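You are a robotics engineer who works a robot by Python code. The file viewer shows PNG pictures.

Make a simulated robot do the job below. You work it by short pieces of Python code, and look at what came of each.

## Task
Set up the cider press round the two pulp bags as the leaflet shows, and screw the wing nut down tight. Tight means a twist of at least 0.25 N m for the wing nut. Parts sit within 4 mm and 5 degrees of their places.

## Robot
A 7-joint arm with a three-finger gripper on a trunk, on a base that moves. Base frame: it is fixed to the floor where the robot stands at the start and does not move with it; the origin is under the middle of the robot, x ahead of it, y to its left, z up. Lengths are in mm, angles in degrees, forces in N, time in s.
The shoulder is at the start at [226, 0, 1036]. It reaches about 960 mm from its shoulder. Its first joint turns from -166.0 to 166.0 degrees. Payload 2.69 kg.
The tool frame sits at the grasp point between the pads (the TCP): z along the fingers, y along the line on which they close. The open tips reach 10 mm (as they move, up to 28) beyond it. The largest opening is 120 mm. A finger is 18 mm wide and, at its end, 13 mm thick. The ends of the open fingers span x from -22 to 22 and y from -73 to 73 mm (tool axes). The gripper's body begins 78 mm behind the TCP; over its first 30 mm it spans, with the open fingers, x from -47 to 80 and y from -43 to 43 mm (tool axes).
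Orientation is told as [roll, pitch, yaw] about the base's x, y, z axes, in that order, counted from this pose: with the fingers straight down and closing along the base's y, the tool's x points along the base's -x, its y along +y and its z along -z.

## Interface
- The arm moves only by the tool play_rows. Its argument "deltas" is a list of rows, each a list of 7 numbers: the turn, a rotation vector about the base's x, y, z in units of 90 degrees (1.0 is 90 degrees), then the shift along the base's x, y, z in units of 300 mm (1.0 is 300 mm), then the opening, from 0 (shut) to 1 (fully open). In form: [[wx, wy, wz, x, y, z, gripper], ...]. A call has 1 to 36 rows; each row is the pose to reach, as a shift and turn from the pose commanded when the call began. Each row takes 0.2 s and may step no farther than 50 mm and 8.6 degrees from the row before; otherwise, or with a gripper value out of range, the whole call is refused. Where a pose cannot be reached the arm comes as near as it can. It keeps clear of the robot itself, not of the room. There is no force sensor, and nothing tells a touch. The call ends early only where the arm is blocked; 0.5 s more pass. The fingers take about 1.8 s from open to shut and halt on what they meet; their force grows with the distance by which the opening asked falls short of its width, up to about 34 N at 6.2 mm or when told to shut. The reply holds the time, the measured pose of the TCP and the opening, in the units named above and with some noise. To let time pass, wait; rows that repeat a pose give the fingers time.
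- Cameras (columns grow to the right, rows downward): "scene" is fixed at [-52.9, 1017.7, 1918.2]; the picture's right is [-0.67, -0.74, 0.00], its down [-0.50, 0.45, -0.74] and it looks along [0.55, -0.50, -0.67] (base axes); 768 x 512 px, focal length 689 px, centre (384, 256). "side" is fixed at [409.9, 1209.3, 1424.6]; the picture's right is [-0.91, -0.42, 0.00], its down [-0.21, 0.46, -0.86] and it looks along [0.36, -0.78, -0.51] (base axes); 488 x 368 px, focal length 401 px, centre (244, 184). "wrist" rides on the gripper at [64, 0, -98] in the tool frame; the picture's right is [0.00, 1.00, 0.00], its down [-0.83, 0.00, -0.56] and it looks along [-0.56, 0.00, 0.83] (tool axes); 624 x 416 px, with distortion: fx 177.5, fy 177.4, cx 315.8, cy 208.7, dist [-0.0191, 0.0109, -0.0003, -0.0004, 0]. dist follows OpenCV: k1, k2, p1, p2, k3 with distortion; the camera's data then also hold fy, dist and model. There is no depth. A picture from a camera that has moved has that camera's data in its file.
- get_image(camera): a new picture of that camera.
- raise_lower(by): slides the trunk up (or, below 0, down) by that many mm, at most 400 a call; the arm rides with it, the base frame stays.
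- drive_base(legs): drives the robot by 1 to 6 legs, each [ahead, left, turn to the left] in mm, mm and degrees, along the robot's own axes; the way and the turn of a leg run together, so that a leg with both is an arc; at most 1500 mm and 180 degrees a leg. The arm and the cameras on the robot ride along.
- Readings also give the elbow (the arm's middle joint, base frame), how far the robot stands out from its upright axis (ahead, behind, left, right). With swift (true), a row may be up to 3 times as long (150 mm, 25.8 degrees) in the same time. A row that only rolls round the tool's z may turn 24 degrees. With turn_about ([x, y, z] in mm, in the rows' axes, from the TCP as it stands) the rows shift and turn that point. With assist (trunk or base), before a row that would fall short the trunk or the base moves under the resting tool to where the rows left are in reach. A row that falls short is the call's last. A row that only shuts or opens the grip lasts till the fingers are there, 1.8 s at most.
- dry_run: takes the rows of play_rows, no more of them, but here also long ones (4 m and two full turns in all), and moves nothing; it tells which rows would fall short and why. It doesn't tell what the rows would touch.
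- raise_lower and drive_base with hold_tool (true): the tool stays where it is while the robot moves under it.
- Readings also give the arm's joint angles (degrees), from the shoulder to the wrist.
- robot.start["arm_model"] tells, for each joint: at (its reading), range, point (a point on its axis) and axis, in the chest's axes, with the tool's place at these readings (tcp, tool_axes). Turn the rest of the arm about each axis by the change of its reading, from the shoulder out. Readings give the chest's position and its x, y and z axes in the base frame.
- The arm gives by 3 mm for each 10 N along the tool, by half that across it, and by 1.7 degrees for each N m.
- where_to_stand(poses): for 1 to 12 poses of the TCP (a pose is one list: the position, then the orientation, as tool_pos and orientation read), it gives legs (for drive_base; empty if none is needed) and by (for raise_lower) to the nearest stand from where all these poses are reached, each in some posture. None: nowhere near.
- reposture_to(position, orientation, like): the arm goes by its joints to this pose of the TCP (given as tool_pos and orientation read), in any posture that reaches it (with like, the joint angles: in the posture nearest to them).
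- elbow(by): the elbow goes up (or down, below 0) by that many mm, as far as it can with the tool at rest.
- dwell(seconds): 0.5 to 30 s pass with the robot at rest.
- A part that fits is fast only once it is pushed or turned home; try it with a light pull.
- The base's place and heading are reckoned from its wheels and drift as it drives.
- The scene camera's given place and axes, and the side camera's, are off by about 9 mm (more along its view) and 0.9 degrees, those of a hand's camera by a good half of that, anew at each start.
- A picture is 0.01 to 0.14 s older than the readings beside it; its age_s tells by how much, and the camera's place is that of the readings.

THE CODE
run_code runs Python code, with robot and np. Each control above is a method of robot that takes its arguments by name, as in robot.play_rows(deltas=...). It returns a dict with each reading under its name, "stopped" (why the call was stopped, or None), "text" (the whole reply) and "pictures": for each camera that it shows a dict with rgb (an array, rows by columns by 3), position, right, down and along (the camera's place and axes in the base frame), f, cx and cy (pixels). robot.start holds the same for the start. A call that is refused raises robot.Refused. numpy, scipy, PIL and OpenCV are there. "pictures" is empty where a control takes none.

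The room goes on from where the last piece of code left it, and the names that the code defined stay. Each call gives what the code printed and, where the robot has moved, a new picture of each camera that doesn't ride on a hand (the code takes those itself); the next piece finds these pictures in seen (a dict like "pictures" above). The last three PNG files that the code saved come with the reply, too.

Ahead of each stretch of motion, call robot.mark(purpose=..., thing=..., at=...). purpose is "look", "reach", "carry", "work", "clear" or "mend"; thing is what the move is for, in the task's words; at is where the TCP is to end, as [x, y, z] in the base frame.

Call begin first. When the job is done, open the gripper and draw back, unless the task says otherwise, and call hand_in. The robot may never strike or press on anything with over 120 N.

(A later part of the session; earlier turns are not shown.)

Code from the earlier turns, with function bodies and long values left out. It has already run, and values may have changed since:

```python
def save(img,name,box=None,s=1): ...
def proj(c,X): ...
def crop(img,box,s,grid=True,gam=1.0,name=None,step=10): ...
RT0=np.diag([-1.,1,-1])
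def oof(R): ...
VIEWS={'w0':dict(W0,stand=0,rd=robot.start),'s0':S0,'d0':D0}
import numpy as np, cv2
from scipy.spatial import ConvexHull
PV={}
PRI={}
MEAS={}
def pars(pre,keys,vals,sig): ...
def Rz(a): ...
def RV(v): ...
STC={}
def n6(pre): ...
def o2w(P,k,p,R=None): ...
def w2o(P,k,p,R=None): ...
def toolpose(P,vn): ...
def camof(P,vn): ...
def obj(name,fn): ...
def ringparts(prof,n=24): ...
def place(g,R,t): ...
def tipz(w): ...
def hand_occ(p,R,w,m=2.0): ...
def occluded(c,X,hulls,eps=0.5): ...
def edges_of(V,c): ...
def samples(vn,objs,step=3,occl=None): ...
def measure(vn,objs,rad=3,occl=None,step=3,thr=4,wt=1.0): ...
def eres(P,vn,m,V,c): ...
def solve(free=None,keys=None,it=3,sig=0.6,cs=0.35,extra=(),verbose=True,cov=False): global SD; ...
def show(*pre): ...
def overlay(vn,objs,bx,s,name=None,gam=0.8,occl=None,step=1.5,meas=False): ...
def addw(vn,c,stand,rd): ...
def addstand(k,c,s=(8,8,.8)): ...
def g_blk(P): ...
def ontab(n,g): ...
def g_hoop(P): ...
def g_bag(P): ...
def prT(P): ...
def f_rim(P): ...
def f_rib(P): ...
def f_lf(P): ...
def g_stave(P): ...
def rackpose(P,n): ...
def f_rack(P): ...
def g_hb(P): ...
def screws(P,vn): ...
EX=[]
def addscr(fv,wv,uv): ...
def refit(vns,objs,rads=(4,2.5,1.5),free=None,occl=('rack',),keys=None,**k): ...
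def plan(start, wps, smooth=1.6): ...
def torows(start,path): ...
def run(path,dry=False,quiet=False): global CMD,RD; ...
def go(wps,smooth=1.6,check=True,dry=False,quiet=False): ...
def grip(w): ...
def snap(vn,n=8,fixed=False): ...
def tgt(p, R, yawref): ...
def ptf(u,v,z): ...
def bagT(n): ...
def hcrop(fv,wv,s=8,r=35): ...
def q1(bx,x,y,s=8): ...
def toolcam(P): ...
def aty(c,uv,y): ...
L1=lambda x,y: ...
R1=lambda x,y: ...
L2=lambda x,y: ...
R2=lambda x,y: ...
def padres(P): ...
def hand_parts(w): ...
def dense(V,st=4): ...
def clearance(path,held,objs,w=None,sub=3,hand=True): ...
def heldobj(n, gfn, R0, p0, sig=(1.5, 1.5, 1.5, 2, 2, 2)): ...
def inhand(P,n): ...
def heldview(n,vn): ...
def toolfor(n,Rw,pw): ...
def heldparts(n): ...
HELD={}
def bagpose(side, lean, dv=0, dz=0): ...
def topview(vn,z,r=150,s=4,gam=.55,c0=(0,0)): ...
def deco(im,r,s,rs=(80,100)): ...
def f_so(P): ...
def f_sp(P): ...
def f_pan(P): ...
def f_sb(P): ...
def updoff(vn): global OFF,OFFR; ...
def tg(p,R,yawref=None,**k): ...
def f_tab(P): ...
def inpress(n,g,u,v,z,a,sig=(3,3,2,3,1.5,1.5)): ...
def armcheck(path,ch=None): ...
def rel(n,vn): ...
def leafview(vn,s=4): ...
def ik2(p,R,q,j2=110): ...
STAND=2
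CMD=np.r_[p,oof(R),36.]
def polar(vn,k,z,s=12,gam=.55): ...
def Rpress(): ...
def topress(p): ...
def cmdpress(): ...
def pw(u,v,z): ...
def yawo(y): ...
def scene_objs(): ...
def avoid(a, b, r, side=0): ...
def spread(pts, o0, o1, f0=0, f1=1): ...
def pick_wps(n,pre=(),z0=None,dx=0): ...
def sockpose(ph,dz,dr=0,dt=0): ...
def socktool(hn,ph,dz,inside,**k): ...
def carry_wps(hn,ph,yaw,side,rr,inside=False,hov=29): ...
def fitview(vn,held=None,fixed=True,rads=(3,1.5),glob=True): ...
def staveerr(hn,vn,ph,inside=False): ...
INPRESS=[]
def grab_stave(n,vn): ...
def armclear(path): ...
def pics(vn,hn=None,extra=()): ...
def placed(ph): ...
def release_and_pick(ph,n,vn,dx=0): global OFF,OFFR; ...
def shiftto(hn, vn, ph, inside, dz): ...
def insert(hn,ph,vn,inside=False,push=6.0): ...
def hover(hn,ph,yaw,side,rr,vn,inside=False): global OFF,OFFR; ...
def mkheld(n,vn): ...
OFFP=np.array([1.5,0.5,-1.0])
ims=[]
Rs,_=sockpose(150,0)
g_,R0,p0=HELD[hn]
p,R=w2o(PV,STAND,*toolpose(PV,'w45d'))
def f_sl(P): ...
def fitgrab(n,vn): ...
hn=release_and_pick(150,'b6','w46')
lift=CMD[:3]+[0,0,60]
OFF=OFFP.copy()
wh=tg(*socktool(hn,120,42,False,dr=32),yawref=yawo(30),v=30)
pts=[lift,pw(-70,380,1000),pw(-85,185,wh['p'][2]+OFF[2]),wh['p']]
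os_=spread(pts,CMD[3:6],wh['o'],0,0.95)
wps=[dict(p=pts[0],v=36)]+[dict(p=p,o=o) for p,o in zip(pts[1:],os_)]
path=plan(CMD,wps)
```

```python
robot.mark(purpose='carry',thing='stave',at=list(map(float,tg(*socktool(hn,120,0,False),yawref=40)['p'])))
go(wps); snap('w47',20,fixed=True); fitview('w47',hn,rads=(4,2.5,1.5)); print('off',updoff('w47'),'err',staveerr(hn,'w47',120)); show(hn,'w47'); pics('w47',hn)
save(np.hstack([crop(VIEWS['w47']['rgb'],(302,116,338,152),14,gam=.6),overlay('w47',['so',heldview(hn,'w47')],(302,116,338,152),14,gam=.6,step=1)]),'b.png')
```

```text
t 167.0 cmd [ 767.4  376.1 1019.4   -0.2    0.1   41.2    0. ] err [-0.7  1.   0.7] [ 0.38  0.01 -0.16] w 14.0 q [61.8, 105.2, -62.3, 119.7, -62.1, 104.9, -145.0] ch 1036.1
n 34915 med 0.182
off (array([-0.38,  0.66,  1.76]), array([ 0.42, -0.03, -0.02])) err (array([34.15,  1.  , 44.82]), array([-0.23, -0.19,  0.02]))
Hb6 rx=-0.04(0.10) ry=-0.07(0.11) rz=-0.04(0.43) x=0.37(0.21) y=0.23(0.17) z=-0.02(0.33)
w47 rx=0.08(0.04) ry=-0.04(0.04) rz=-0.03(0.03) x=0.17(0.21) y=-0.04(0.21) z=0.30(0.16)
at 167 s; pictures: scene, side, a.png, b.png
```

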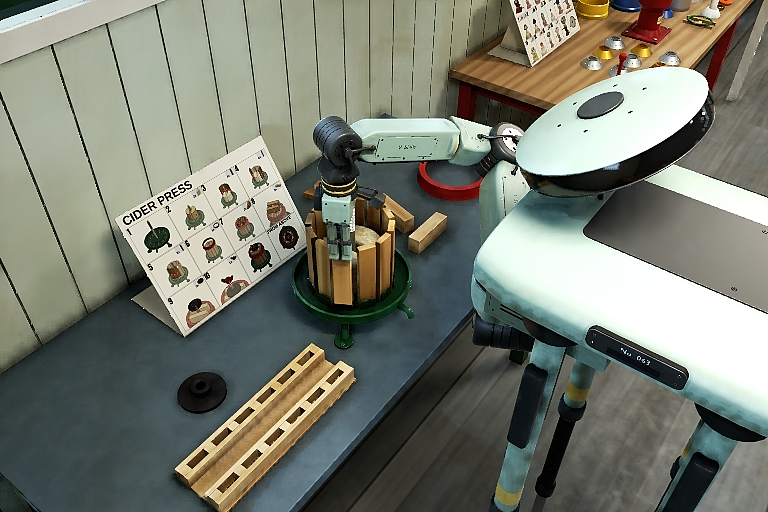

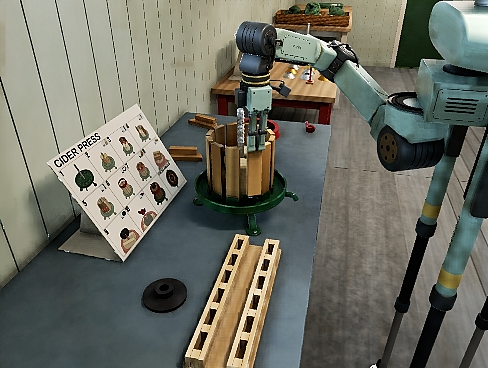

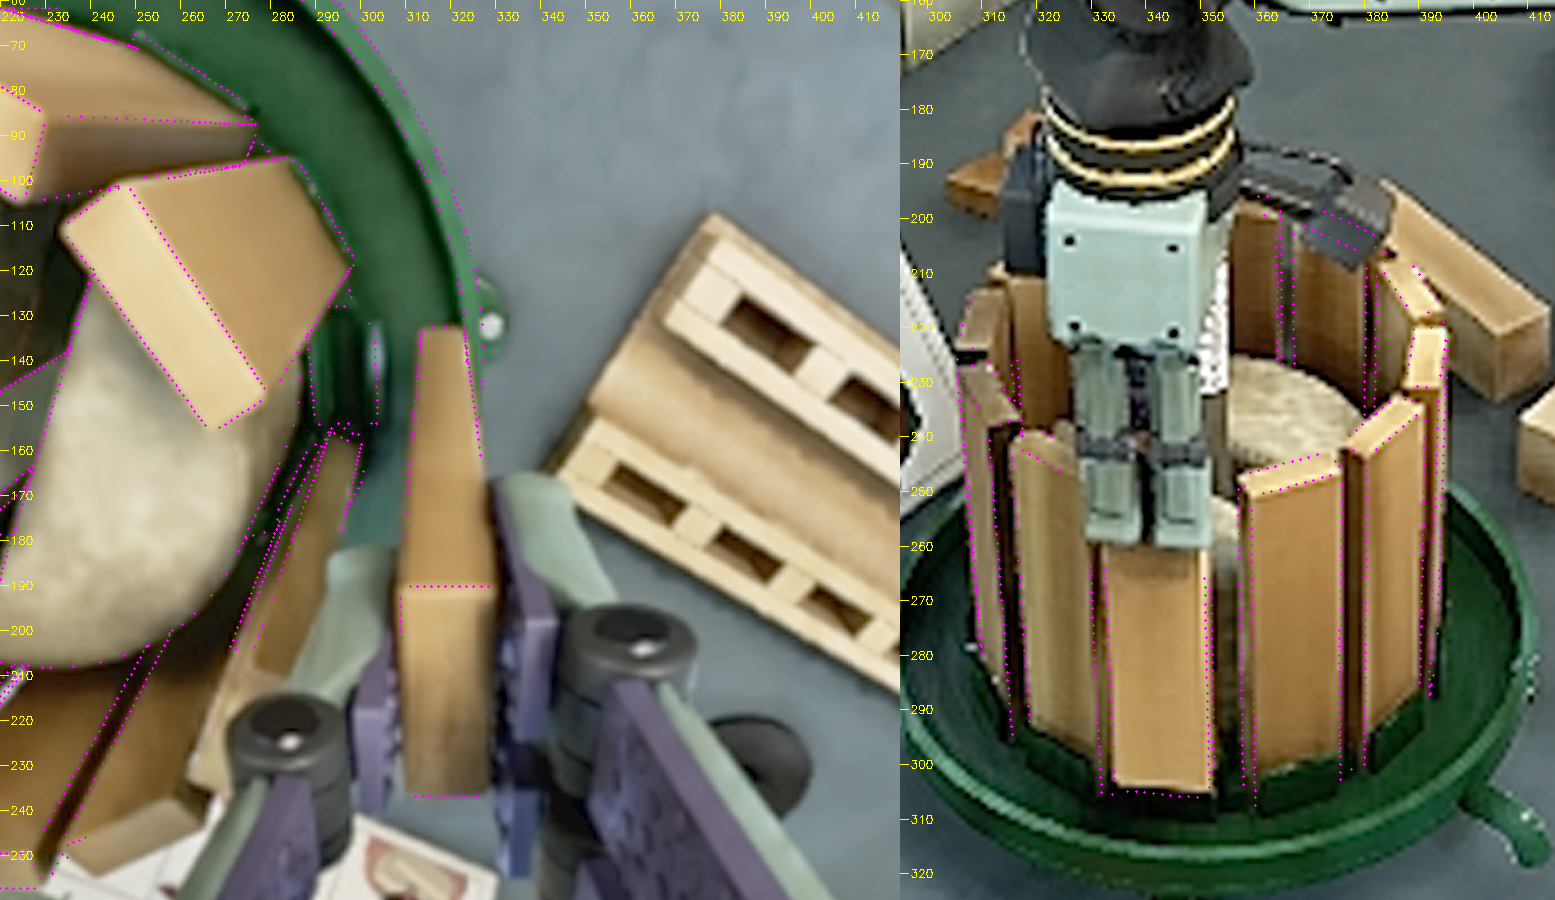

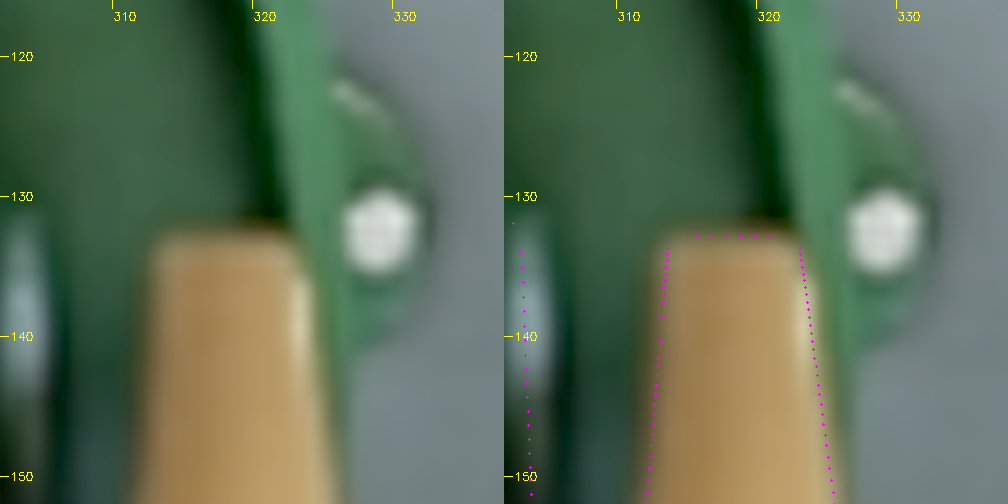

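```python
for n in n6(hn): PRI[n]=(PV[n],PRI[n][1]*0.4)
w=shiftto(hn,'w47',120,False,27)
go([dict(p=w['p']+[0,0,14],v=18),dict(w,v=12)],check=False)
snap('w48',16,fixed=True); fitview('w48',hn,rads=(3,2,1.5)); print('off',updoff('w48'),'err',staveerr(hn,'w48',120))
insert(hn,120,'w49'); pics('w49',hn+'i')
```

```text
t 168.2 cmd [ 790.6  351.  1001.6   -0.2    0.1   41.2    0. ] err [ 1.8  0.1 -2.1] [ 0.38  0.01 -0.16] w 14.0 q [65.6, 105.6, -66.9, 118.4, -64.8, 101.6, -151.7] ch 1038.2
n 36121 med 0.184
off (array([ 1.42,  0.35, -0.6 ]), array([ 0.41, -0.07, -0.12])) err (array([-1.34, -1.26, 24.69]), array([-0.29, -0.19, -0.11]))
t 168.7 cmd [ 788.8  351.2 1000.9   -0.2    0.1   41.2    0. ] err [ 2.9  0.7 -2.6] [ 0.44 -0.07 -0.26] w 14.0 q [65.7, 105.5, -66.9, 118.8, -64.8, 101.5, -151.5] ch 1038.1
mouth [-0.02  0.02 23.28] [-0.21 -0.18 -0.06]
t 169.7 cmd [788.8 351.3 971.6  -0.2   0.1  41.2   0. ] err [0.6 1.5 0.2] [ 0.42 -0.35 -0.16] w 14.0 q [66.1, 103.5, -69.5, 121.4, -67.7, 99.5, -150.7] ch 1038.5
give [-1.79 -0.03  2.64] err [ 1.27  0.66 -3.61] [-0.42 -0.24  0.17]
Hb6i rx=-0.17(0.13) ry=-0.09(0.15) rz=-0.19(0.44) x=-0.10(0.25) y=-0.05(0.18) z=0.26(0.46)
at 170 s; pictures: scene, side, a.png
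```

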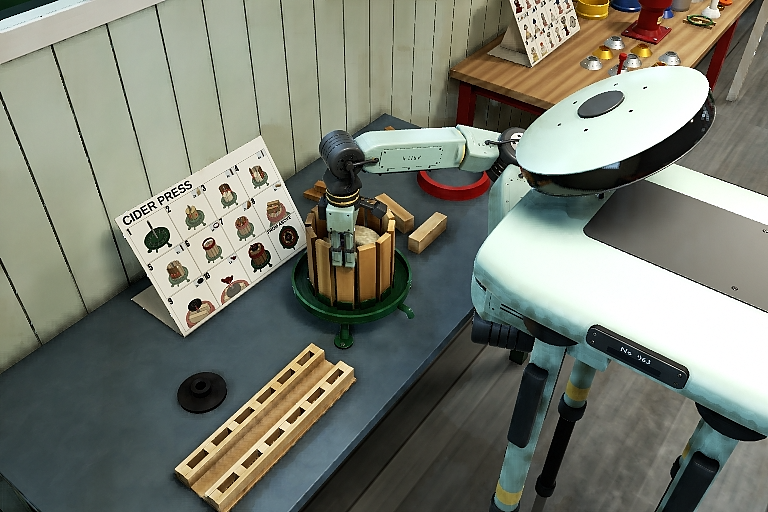

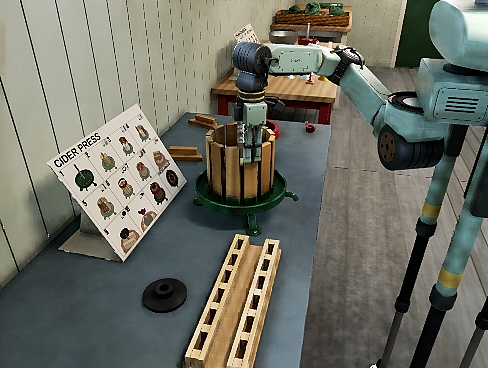

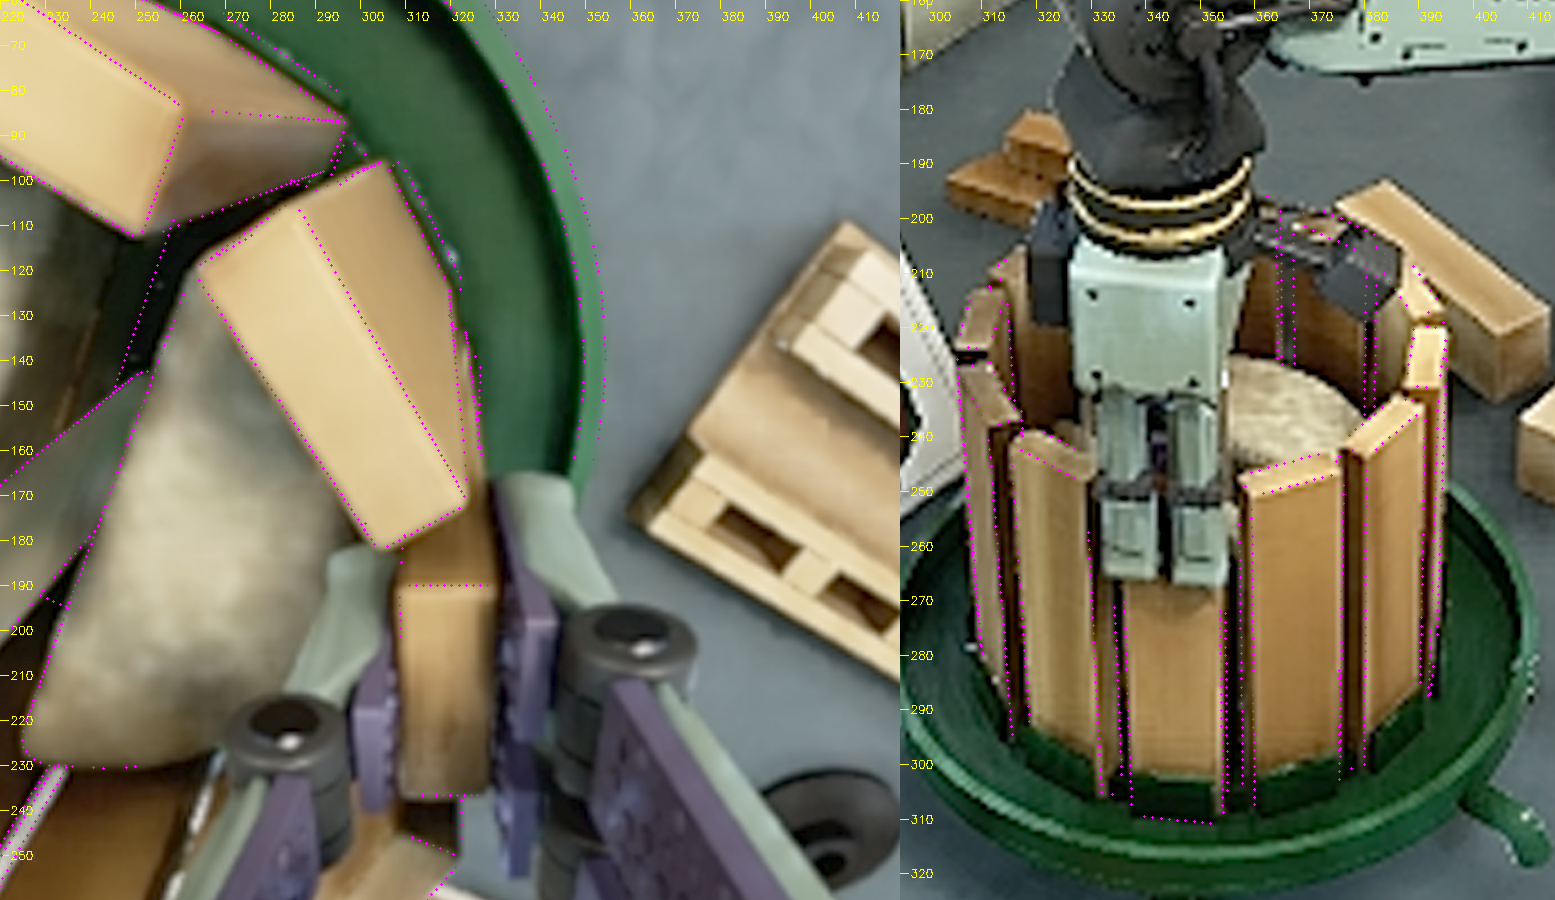

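```python
a=crop(VIEWS['w7']['rgb'],(290,225,420,325),6,gam=.5); b=crop(VIEWS['w1']['rgb'],(270,125,370,225),6,gam=.5)
c=crop(VIEWS['s0']['rgb'],(412,143,498,205),9,gam=.5); d=crop(VIEWS['w3']['rgb'],(345,255,480,325),4.4,gam=.5)
cv=np.zeros((1160,1380,3),np.uint8); cv[:600,:780]=a; cv[:600,780:]=b; cv[600:600+c.shape[0],:c.shape[1]]=c; cv[600:600+d.shape[0],780:780+d.shape[1]]=d; save(cv,'a.png')
# sharpest leaflet mosaic from the hand camera's pictures taken on the way
def leafbest(s=3.6):
    R=Rz(PV['lf.a'])@RV([0,-PV['lf.t'],0]); t=np.array([PV['lf.x'],PV['lf.y'],PV['lf.z']])
    a,b=np.meshgrid(-(np.arange(int(PV['lf.W']*s))+.5)/s,PV['lf.H']-(np.arange(int(PV['lf.H']*s))+.5)/s); Xw=np.c_[b.ravel(),a.ravel(),0*a.ravel()]@R.T+t
    out=np.zeros(a.shape+(3,),np.uint8); Hh,Ww=a.shape; ys=np.array([0,.105,.39,.68,1])*Hh; xs=np.array([0,.26,.5,.74,1])*Ww
    for i in range(1,4):
        for j in range(4):
            sl=(slice(int(ys[i]),int(ys[i+1])),slice(int(xs[j]),int(xs[j+1]))); Xc=Xw.reshape(Hh,Ww,3)[sl]; g=Xc[20:-20:30,30:-30:30].reshape(-1,3); best=(0,None)
            for vn in [v for v in VIEWS if v[0]=='w']:
                c=camof(PV,vn); q=(g-c['position'])@c['along']
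                if q.min()<20: continue
                u=proj(c,g)
                if u.min()<0 or u[:,0].max()>624 or u[:,1].max()>320: continue
                if occluded(c['position'],g,[ConvexHull(x).equations for x in hand_occ(*toolpose(PV,vn),VIEWS[vn]['wid'])]).mean()>.03: continue
                ar=ConvexHull(u).volume
                if ar>best[0]: best=(ar,vn)
            vn=best[1] or 's0'; uv=proj(camof(PV,vn),Xc.reshape(-1,3)).astype(np.float32)-.5
            out[sl]=cv2.remap(VIEWS[vn]['rgb'],uv[:,0].reshape(Xc.shape[:2]),uv[:,1].reshape(Xc.shape[:2]),cv2.INTER_CUBIC)
    return out
save(leafbest(),'b.png')
```

```text
at 170 s; pictures: a.png, b.png
```

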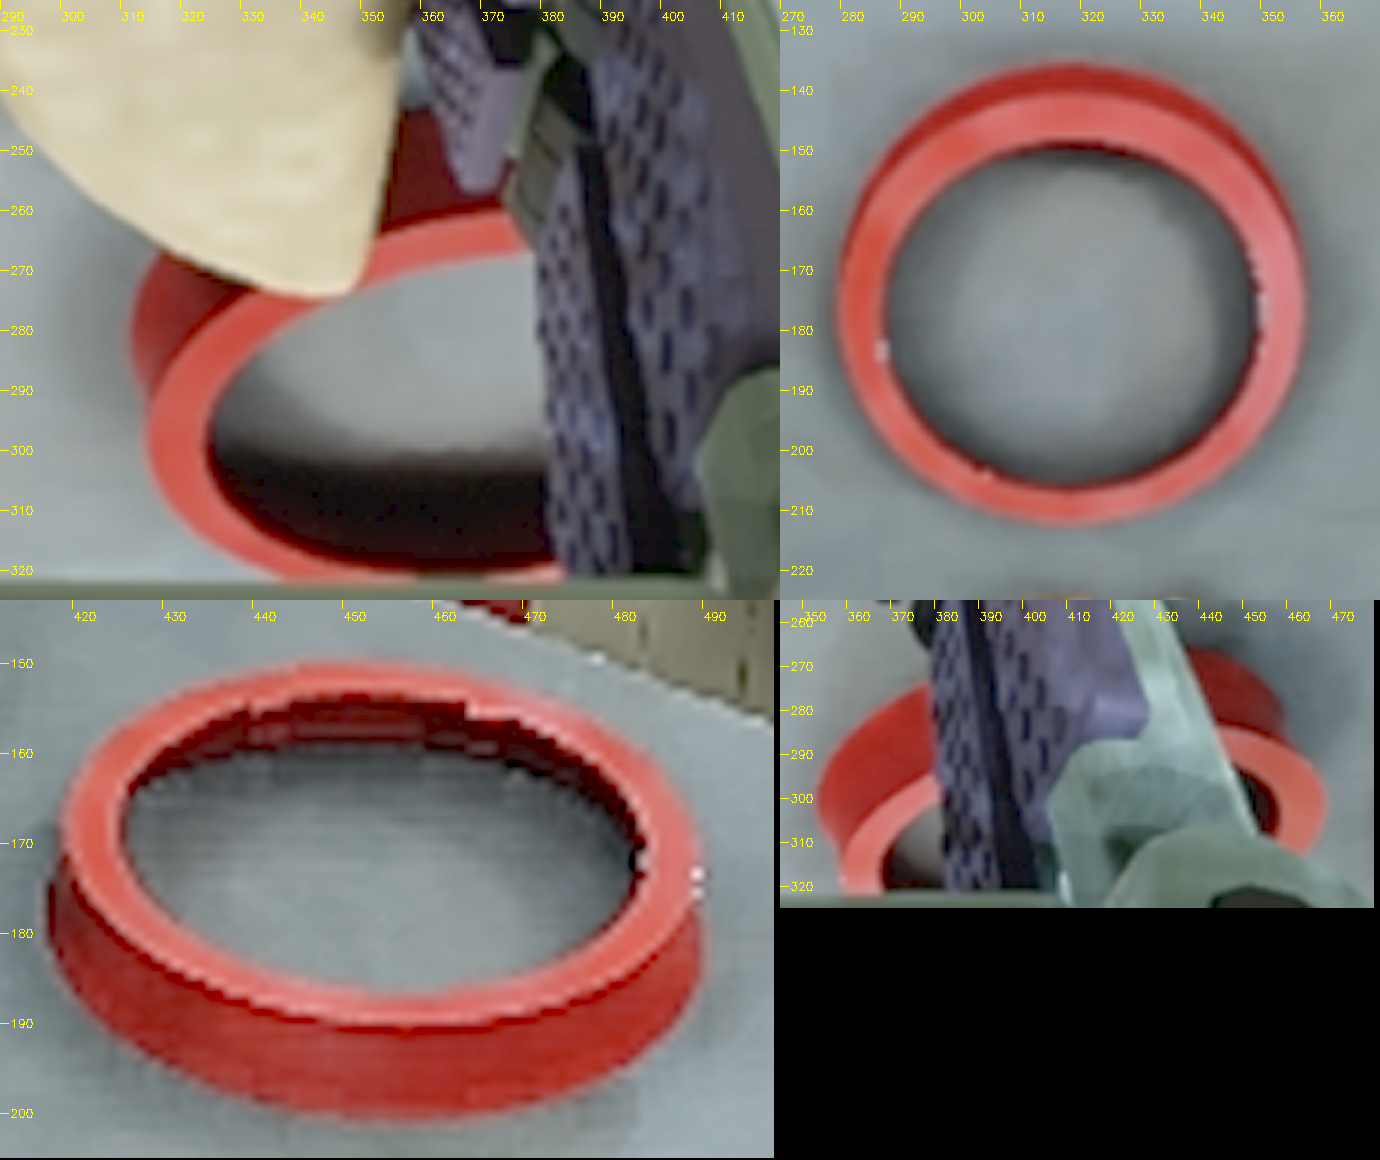

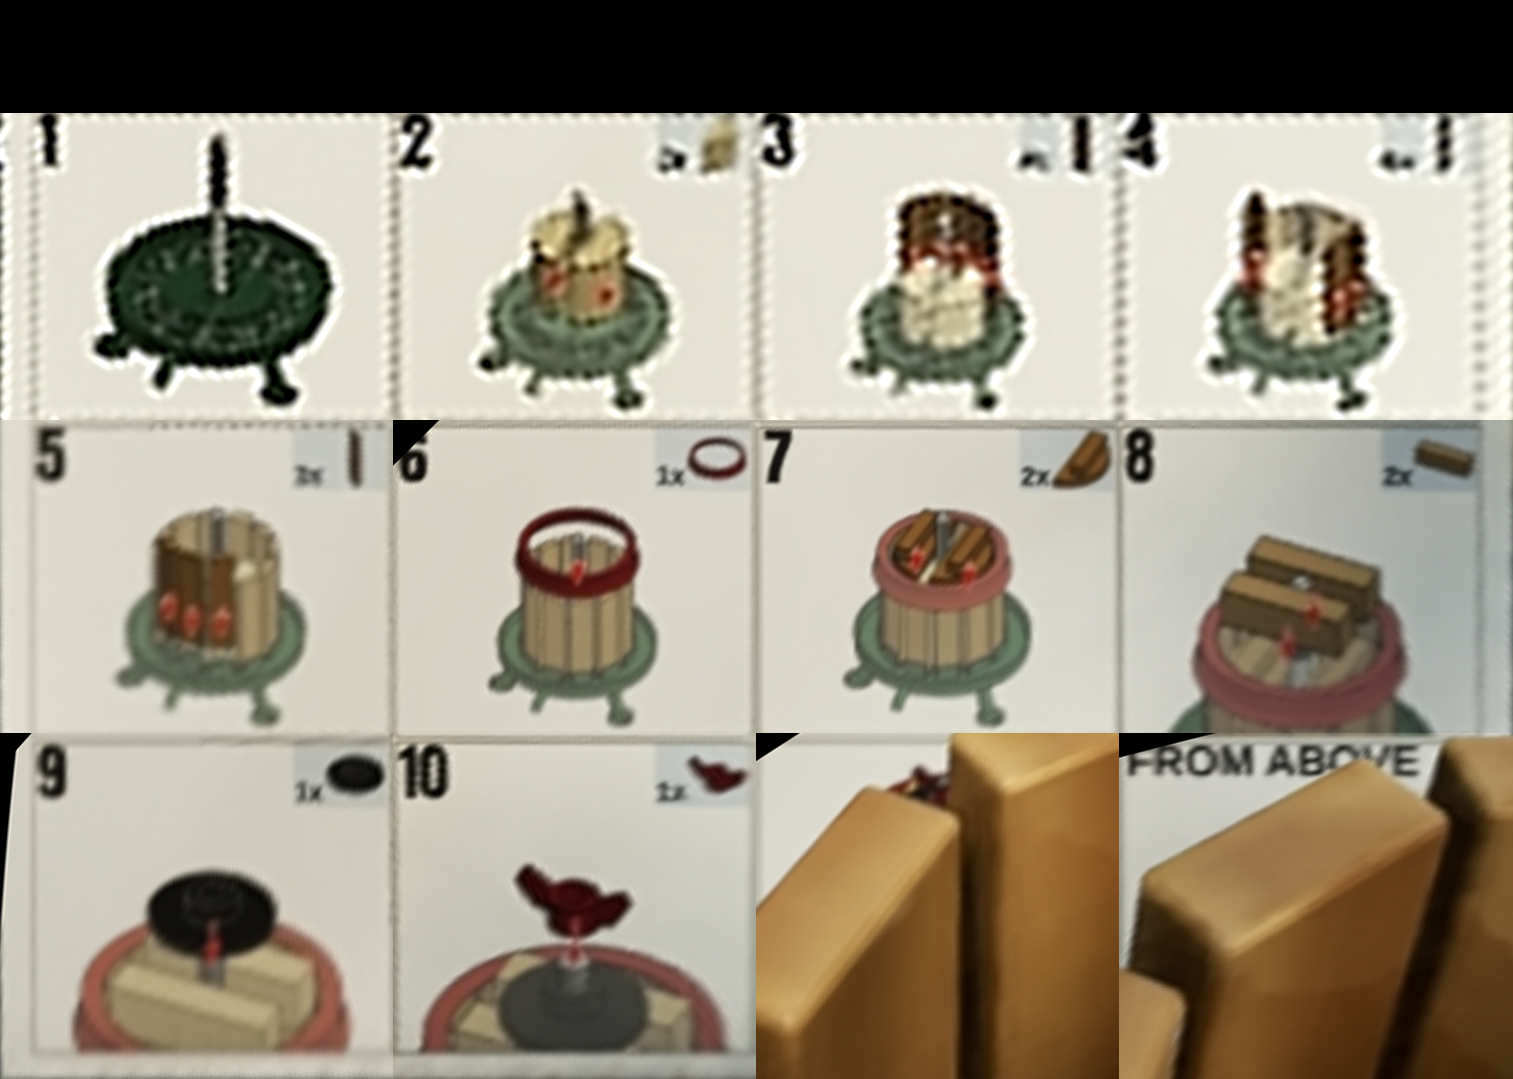

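```python
placed(120); robot.mark(purpose='clear',thing='stave',at=list(map(float,CMD[:3]+[0,0,55])))
grip(23); OFF=np.array([1.,0.3,-1.]); OFFR=np.eye(3)
hp_=topress([PV['hoop.x'],PV['hoop.y'],0]); gp=hp_[:2]+92*np.array([np.cos(np.radians(-120)),np.sin(np.radians(-120))]); print(hp_,gp)
pts=[np.r_[CMD[:2],1030.],pw(-78,20,1028),pw(-78,-40,1026),pw(gp[0]-71,gp[1]+530,1022)]
os_=spread(pts,CMD[3:6],[0,0,yawo(-30)-0.6])
wps=[dict(p=pts[0],v=36)]+[dict(p=p,o=o,g=g) for p,o,g in zip(pts[1:],os_,(30,40,50))]
path=plan(CMD,wps); print(len(path),{k:v for k,v in clearance(path,[],scene_objs()).items() if v[0]<20},armclear(path))
robot.mark(purpose='reach',thing='hoop',at=list(map(float,ptf(gp[0],gp[1],790))))
go(wps); snap('w50',16,fixed=True); fitview('w50',None)
r=robot.drive_base(legs=[[68,-530,0.6]]); print(r['text']); RD=r
def newstand(k,r):
    global STAND
    old=STAND; STAND=k; addstand(k,r['robot x, y, heading'][:2],(12,12,1))
    p_=o2w(PV,old,STC[k]); PV['st%d.x'%k],PV['st%d.y'%k],PV['st%d.a'%k]=p_[0]-STC[k][0],p_[1]-STC[k][1],PV['st%d.a'%old]
newstand(3,r); snap('w51',16,fixed=True)
overlay('w51',['tab','hoop','k1','k2','h1','h2','pan']+INPRESS,(0,0,624,330),2.5,'a.png');
```

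```text
t 170.5 cmd [788.8 351.3 971.6  -0.2   0.1  41.2  23. ] err [ 0.6  0.9 -2.9] [ 0.43 -0.21 -0.16] w 23.3 q [66.1, 103.3, -69.9, 121.7, -68.0, 99.3, -150.6] ch 1038.1
[  75.49 -568.59    0.  ] [  29.49 -648.27]
11 {('hand', 'p90'): (7.7, 0.3), ('hand', 'p150'): (8.3, 2.0), ('hand', 'p120'): (4.1, 2.0), ('hand', 'p180'): (17.1, 8.3), ('hand', 'p210'): (15.8, 10.0), ('hand', 'p240'): (15.8, 11.0), ('hand', 'p270'): (15.7, 11.0)} ((117, 0, [-254.0, -209.0, 1140.0]), [86.0, 109.0, -70.0, 107.0, -66.0, 103.0, -124.0])
t 173.1 cmd [ 829.3  161.8 1023.     0.     0.   -19.4   50. ] err [ 0.9 -0.3 -1.5] [ 0.18 -0.38 -0.07] w 49.5 q [86.5, 108.8, -70.2, 106.5, -65.9, 102.0, -123.9] ch 1038.1
n 38454 med 0.188
clock: 177.7
tool_pos: [999.5, -337.0, 1021.6]
orientation: [0.3, -0.3, -19.0]
width: 49.5
joint angles: [86.5, 108.8, -70.2, 106.6, -66.0, 102.0, -123.9]
elbow: [700.7, -524.2, 1164.2]
trunk travel left (down, up): [-614.0, -1.0]
robot x, y, heading: [358.2, -243.9, 10.9]
stands out: [656.0, 306.0, 306.0, 407.0]
chest position: [484.5, -222.5, 1036.8]
chest axes: [[0.9814, 0.1917, 0.0003], [-0.1917, 0.9814, 0.0001], [-0.0003, -0.0002, 1.0]]
at 178 s; pictures: scene, side, a.png
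```

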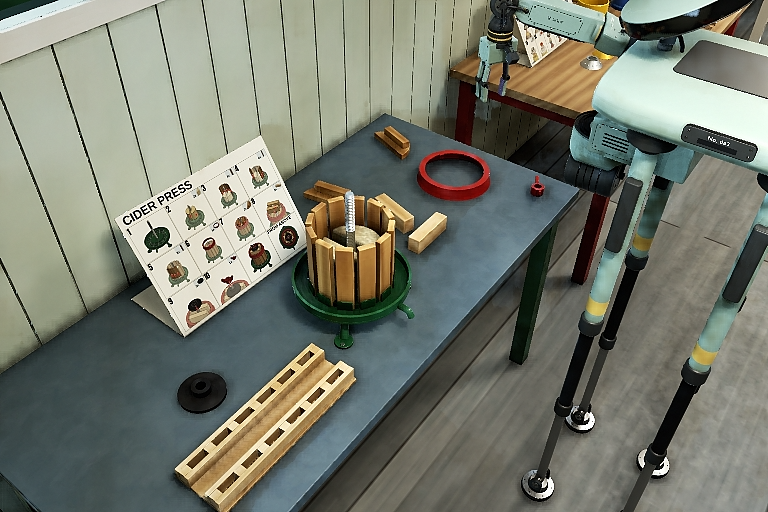

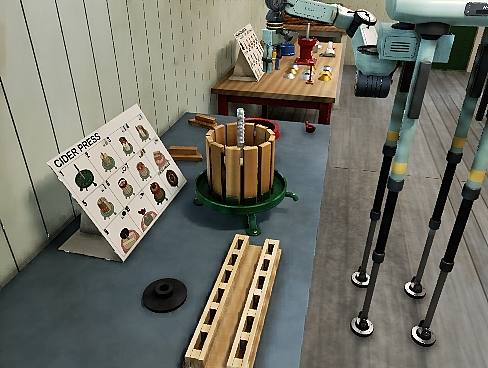

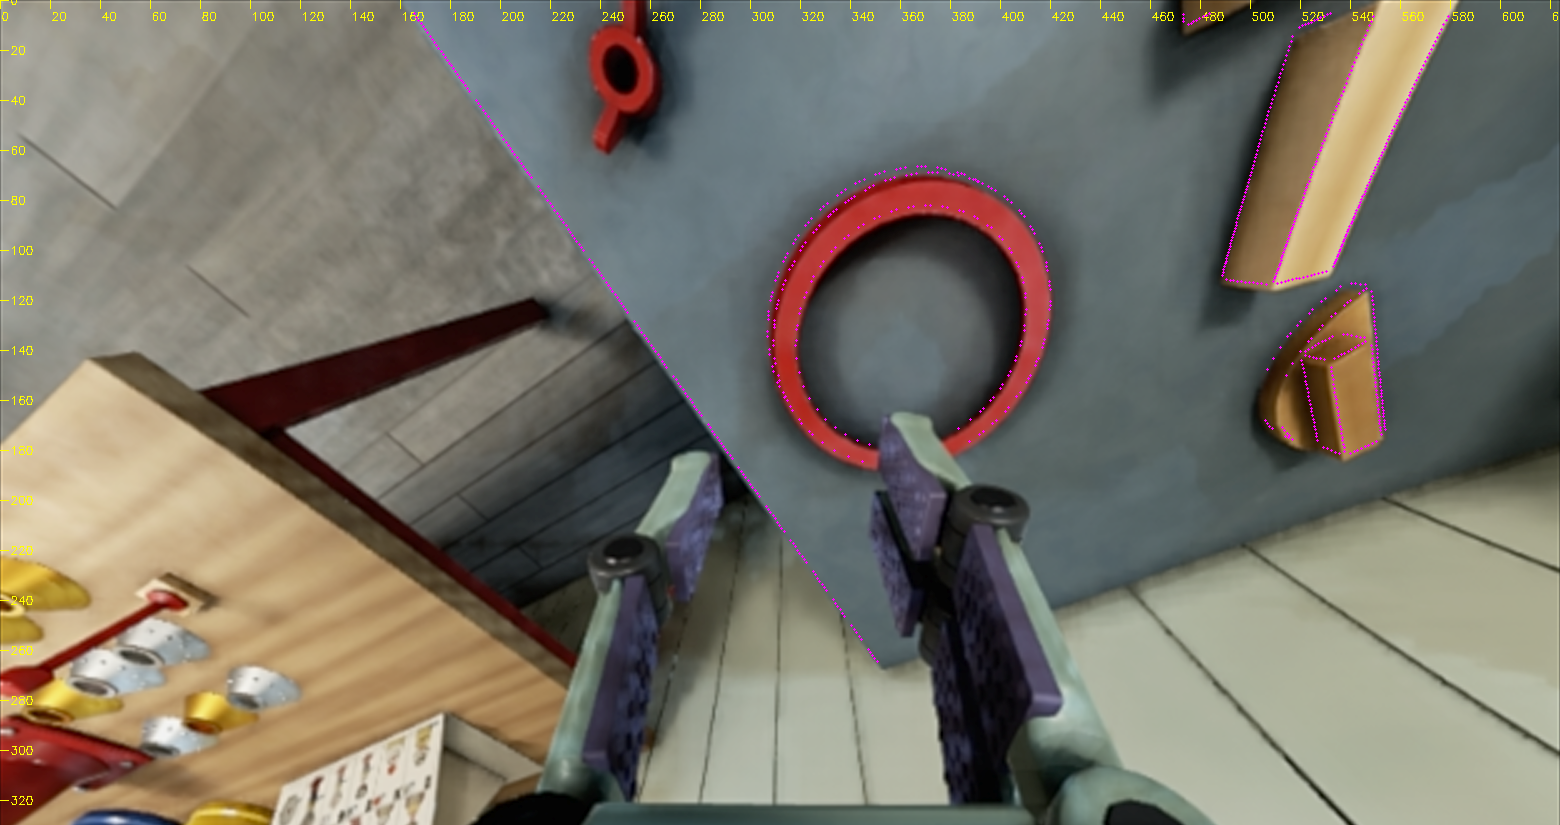

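```python
LOOSE=['hoop','k1','k2','h1','h2']
for rad in(4,2.5,1.5):
    measure('w51',['tab']+LOOSE,rad); solve(free=['st3.','w51.'],keys=[k for k in MEAS if k[0]=='w51'],cs=rad/3,verbose=False)
for f in('s51','d51'): measure(f,INPRESS,1.2,occl=['pb1','pb2','spin','so','pan'],step=2,wt=.5)
solve(extra=EX,cs=.4); show('st3','w51','hoop','hp','hb','blk','sv','mnt','pr','tab','pb1','pb2','bg',*INPRESS)
p,R=w2o(PV,3,*toolpose(PV,'w51')); CMD=np.r_[p,oof(R),50.]; OFF=np.zeros(3); OFFR=np.eye(3); print(CMD, topress(o2w(PV,3,np.array(RD['chest position'])+100*np.array(RD['chest axes'][0]))))
save(np.hstack([overlay('s51',INPRESS,(290,180,415,325),6.5,occl=['pb1','pb2','spin','so'],step=2),overlay('d51',INPRESS,(192,105,292,222),8.06,occl=['pb1','pb2','spin','so'],step=2)[:942]]),'a.png')
```

```text
n 40164 med 0.189
st3 x=-10.34(1.04) y=-3.19(1.79) a=0.11(0.15)
w51 rx=0.03(0.06) ry=-0.09(0.07) rz=0.01(0.12) x=-0.03(0.60) y=-0.01(0.60) z=-0.89(0.33)
hoop x=1026.74(0.77) y=-259.39(1.06) a=0.00
hp ri=84.53(0.12) ro=101.13(0.12) rb=106.77(0.16) H=32.55(0.19)
hb R=76.74(0.18) d=11.43(0.25) t=16.60(0.16) hx=32.26(0.09) hw=23.16(0.10) hl=102.55(0.24) H=38.81(0.15)
blk L=129.23(0.19) W=33.49(0.06) H=42.33(0.12)
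sv W=37.03(0.03) T=12.95(0.01) L=172.00(0.18) z0=6.00(0.01) zb=-3.17(0.36)
mnt rx=-0.09(0.03) ry=0.29(0.02) rz=0.14(0.03) x=3.78(0.12) y=-1.74(0.08) z=-0.56(0.30)
pr x=841.21(0.85) y=283.39(0.87) a=11.30(0.10) ro=134.18 ri=134.09 zr=823.61 zf=810.05(0.39) zrib=820.47(0.29) wrib=10.72(0.21) lrib=68.72(0.62) rs=10.01(0.03) zs=1049.00 zth=959.26(0.25)
tab x=752.06(0.99) y=-496.96(0.85) a=11.19(0.09) z=739.25(0.21) d=696.64
pb1 u=-0.76(0.12) v=-13.77(0.14) z=0.05(0.39) a=-90.20(0.08) rx=-0.19(0.10) ry=0.09(0.10)
pb2 u=-0.80(0.10) v=11.33(0.12) z=-0.15(0.38) a=89.81(0.05) rx=-0.12(0.07) ry=0.30(0.10)
bg R=71.69(0.10) T=58.32(0.08) H=105.99(0.24) e=7.28(0.13)
p330 r=-0.02(0.14) t=1.29(0.17) z=0.20(0.14) a=0.20(0.15) rx=0.29(0.07) ry=-0.01(0.05)
p0 r=0.43(0.13) t=0.99(0.17) z=-0.27(0.14) a=0.03(0.12) rx=0.08(0.06) ry=-0.32(0.05)
p30 r=-0.02(0.16) t=-1.01(0.19) z=0.01(0.14) a=0.25(0.10) rx=0.01(0.07) ry=0.04(0.06)
p60 r=0.05(0.14) t=-0.42(0.17) z=-0.07(0.13) a=-0.23(0.10) rx=-0.15(0.06) ry=0.12(0.05)
p300 r=0.12(0.15) t=0.46(0.18) z=0.24(0.14) a=0.38(0.20) rx=0.04(0.07) ry=-0.14(0.06)
p270 r=-0.30(0.20) t=-0.42(0.19) z=-0.20(0.15) a=-0.38(0.16) rx=0.10(0.07) ry=0.17(0.08)
p240 r=-0.44(0.18) t=-1.17(0.17) z=-0.19(0.15) a=-0.25(0.10) rx=-0.13(0.07) ry=0.28(0.07)
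p90 r=-0.06(0.10) t=0.24(0.16) z=0.12(0.15) a=-0.28(0.10) rx=-0.26(0.06) ry=-0.02(0.04)
p210 r=-0.47(0.14) t=-0.05(0.26) z=0.01(0.16) a=0.28(0.10) rx=0.08(0.09) ry=0.22(0.05)
p180 r=0.09(0.09) t=0.73(0.26) z=0.26(0.20) a=-0.73(0.12) rx=0.22(0.09) ry=-0.17(0.04)
p150 r=-0.33(0.15) t=0.40(0.22) z=-0.28(0.24) a=-0.55(0.19) rx=-0.13(0.08) ry=0.13(0.06)
p120 r=0.18(0.30) t=0.77(0.34) z=0.10(0.35) a=0.98(0.28) rx=0.60(0.20) ry=0.48(0.18)
[ 998.92 -336.85 1020.75    0.34   -0.35  -18.83   50.  ] [-359.66 -427.29 1036.83]
at 178 s; pictures: a.png
```

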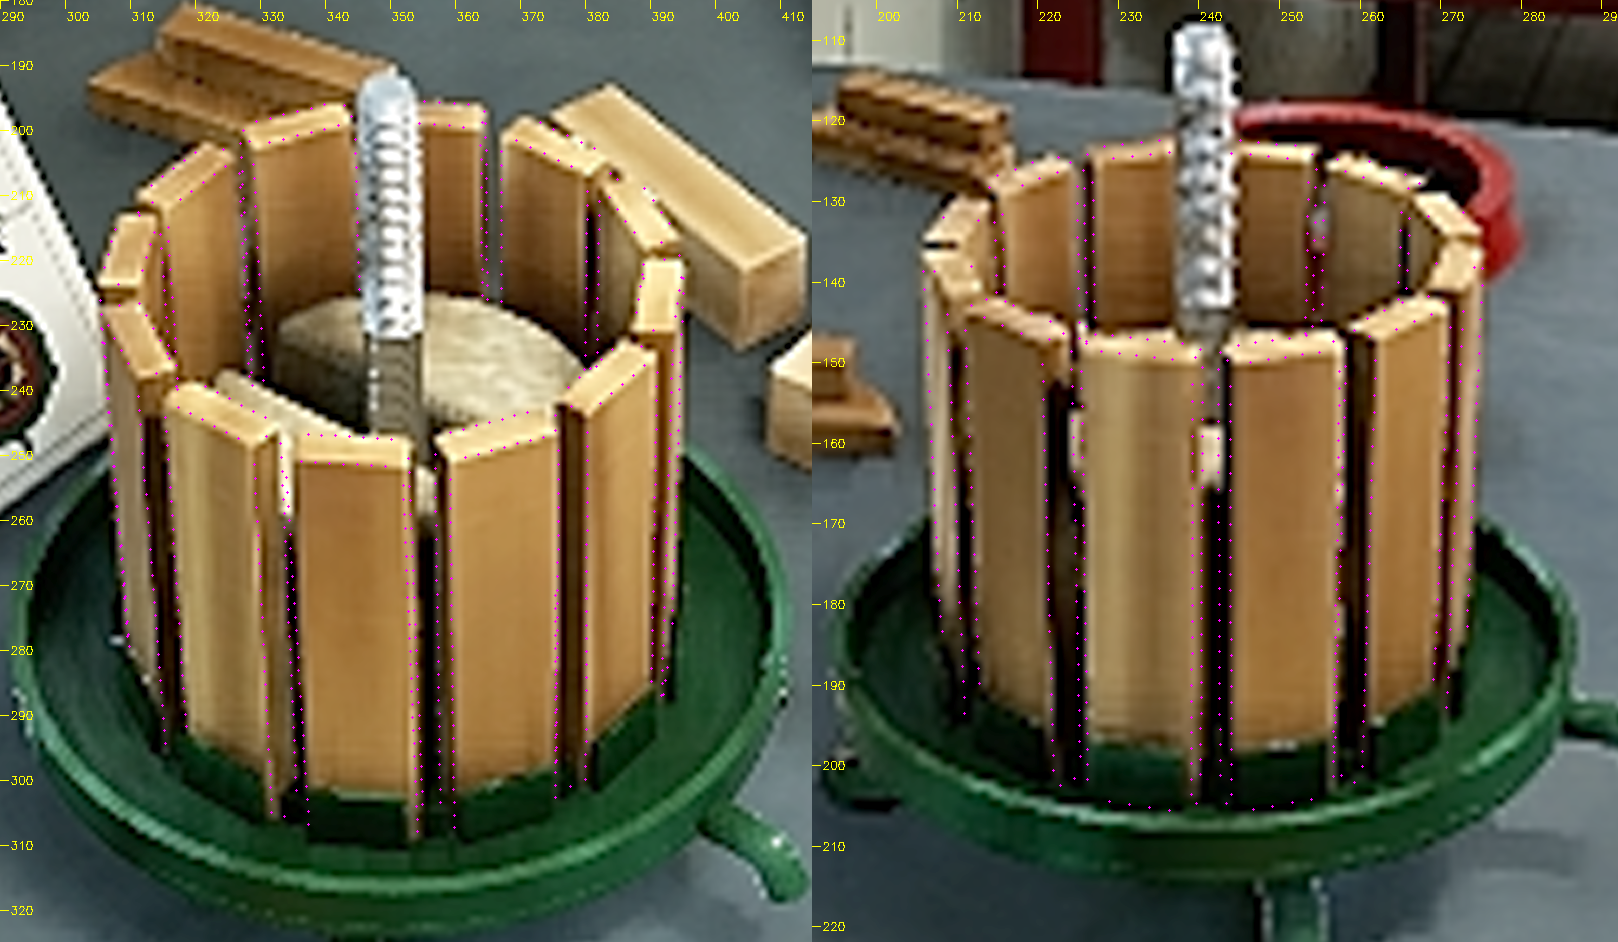

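```python
def hooptool(Rw,c,lean=5,d=14,az=-120):
    # hoop frame Rw (x along press u), centre c of its bottom; two fingers inside
    Rg=Rw@Rz(az); zt=27.7; Q=RV([0,lean,0]); tip=np.array([92.0,0,PV['hp.H']-d])
    Rt=Rg@Q@Rz(90)@RT0; return c+Rg@tip-Rt[:,2]*zt,Rt
hc=np.array([PV['hoop.x'],PV['hoop.y'],PV['tab.z']]); p,R=hooptool(Rpress(),hc); print(p,oof(R),R[:,2]@(Rpress()@Rz(-120))[:,0],R[:,1]@(Rpress()@Rz(-120))[:,0])
OFF=np.array([0,0,0.3]); w=tg(p,R,g=44,v=28); wps=[dict(w,p=w['p']+[0,0,45],v=46),w]
print(clearance(plan(CMD,wps),[],['hoop'])); go(wps); grip(0); snap('w52',12,fixed=True)
for rad in(3,1.5):
    measure('w52',['tab','k1','k2','h1','h2'],rad,occl=['hoop']); solve(free=['w52.'],keys=[k for k in MEAS if k[0]=='w52'],cs=rad/3,verbose=False)
print(updoff('w52'))
tp,tR=toolpose(PV,'w52'); heldobj('Hh',g_hoop,tR.T@Rpress(),tR.T@(hc-tp),sig=(3,3,0.01,2,2,2)); print(inhand(PV,'Hh'))
overlay('w52',['tab','hoop','k1','k2','h1','h2'],(200,0,624,330),3.4,'a.png');
```

```text
[ 996.46 -348.82  785.39] [  5.    0.  -18.7] -0.08715574274765817 -0.9961946980917454
{('hand', 'hoop'): (6.5, 7.3)}
t 180.3 cmd [1006.6 -346.9  785.1    5.     0.   -18.8   44. ] err [0.1 0.8 0.9] [-0.06 -0.19 -0.08] w 43.9 q [89.9, 89.6, -92.4, 115.1, -88.6, 83.8, -125.0] ch 1036.8
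t 181.5 cmd [1006.6 -346.9  785.1    5.     0.   -18.8    0. ] err [0.4 0.6 0.9] [-0.35  0.22 -0.38] w 19.1 q [89.7, 89.8, -92.4, 115.0, -88.7, 84.0, -124.6] ch 1036.8
(array([-0.54,  0.45,  1.47]), array([-0.35,  0.24, -0.1 ]))
(array([[-0.87,  0.5 ,  0.  ],
       [ 0.5 ,  0.86,  0.08],
       [ 0.04,  0.07, -1.  ]]), array([-0.59, 90.07, 54.69]))
at 182 s; pictures: scene, side, a.png
```

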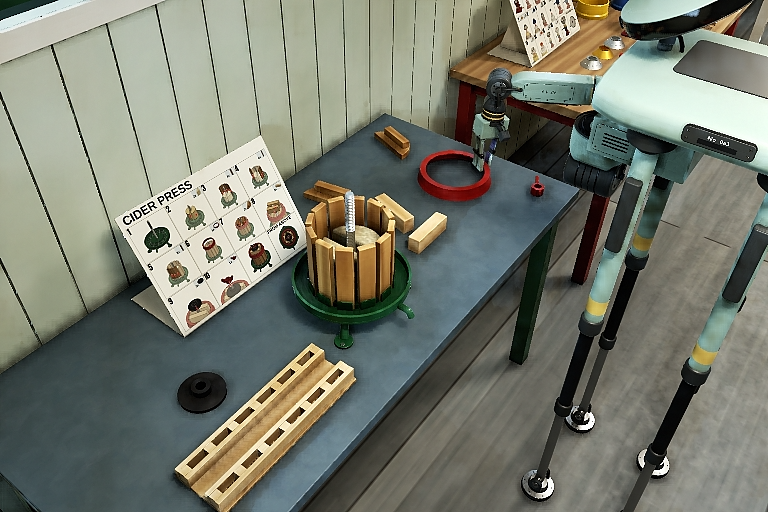

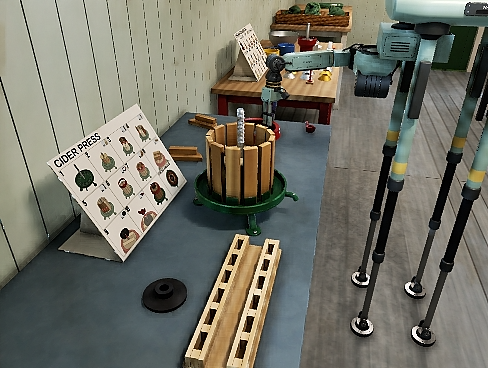

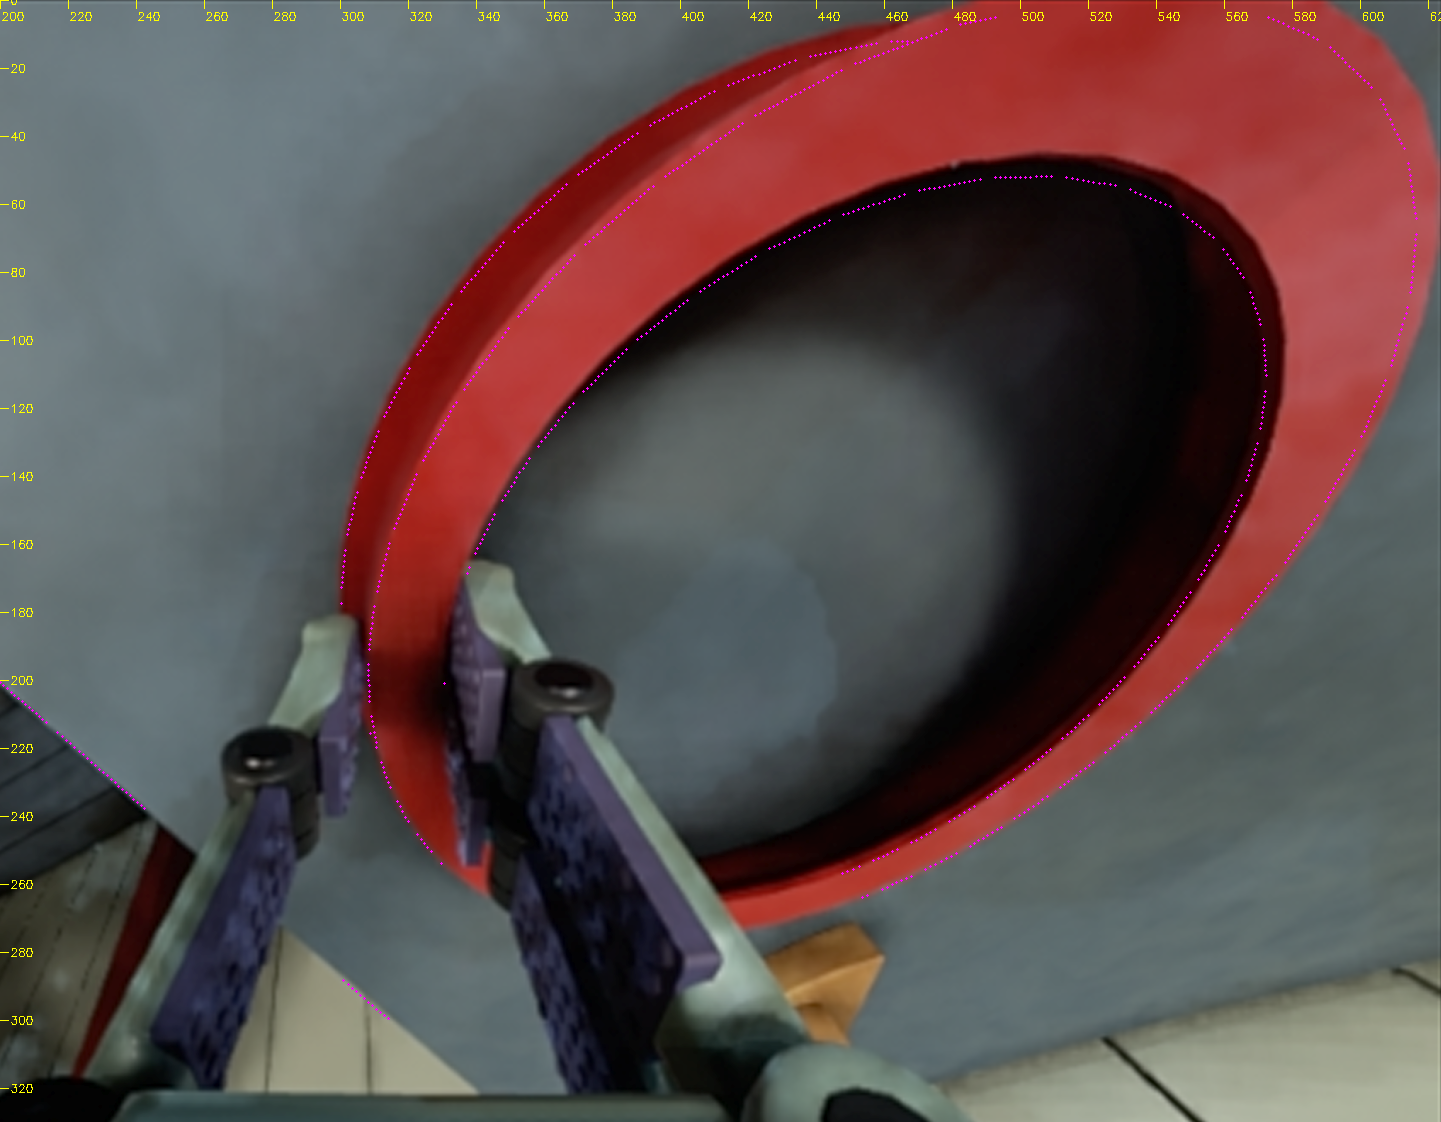

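```python
def fitheld(hn,vn,objs=(),rads=(8,4,2,1.5),fixed=False,occl=()):
    Hn=heldview(hn,vn); fv=['s'+vn[1:],'d'+vn[1:]] if fixed else []
    for rad in rads:
        measure(vn,[Hn],rad,occl=list(objs)+list(occl)); 
        if objs: measure(vn,list(objs),min(rad,3),occl=[Hn]+list(occl))
        for f in fv: measure(f,[Hn],min(rad,1.5),occl=list(objs)+list(occl),step=2,wt=.5)
        solve(free=[vn+'.',hn+'.'],keys=[k for k in MEAS if k[0] in[vn]+fv],cs=rad/3,verbose=False)
    R,p=inhand(PV,hn); tp,tR=toolpose(PV,vn); Rw=Rpress().T@tR@R
    return topress(tR@p+tp).round(2),Rw
def reheld(hn,new,sig):
    g_,_,_=HELD[hn]; R,p=inhand(PV,hn); heldobj(new,g_,R,p,sig=sig); return new
def tilt(Rw): return np.degrees([-Rw[1,2],Rw[0,2]]).round(2)
c,Rw=fitheld('Hh','w52',['tab']); print(c,tilt(Rw)); reheld('Hh','Hh1',(4,4,.01,2,2,2))
robot.mark(purpose='carry',thing='hoop',at=list(map(float,ptf(-46,-80,997))))
go([dict(p=CMD[:3]+[-2,10,55],v=22)]); snap('w53',12,fixed=True)
c,Rw=fitheld('Hh1','w53',['tab','k1','h1','h2'],rads=(14,8,4,2,1.5),fixed=True); print(c,tilt(Rw)); show('Hh1')
overlay('w53',['tab',heldview('Hh1','w53'),'k1','k2','h1','h2'],(200,0,624,330),3,'a.png');
```

```text
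[  73.54 -567.72  740.38] [-0.23  0.13]
t 183.0 cmd [1004.6 -336.9  840.1    5.     0.   -18.8    0. ] err [0.5 1.2 2. ] [-0.6   0.1  -0.08] w 19.1 q [89.0, 93.9, -86.5, 115.8, -82.7, 87.6, -123.1] ch 1037.1
[  73.7  -557.78  794.12] [-0.5  -0.04]
Hh1 rx=-0.13(0.06) ry=-0.07(0.05) rz=-0.00(0.01) x=0.36(0.06) y=0.06(0.06) z=0.28(0.19)
at 183 s; pictures: scene, side, a.png
```

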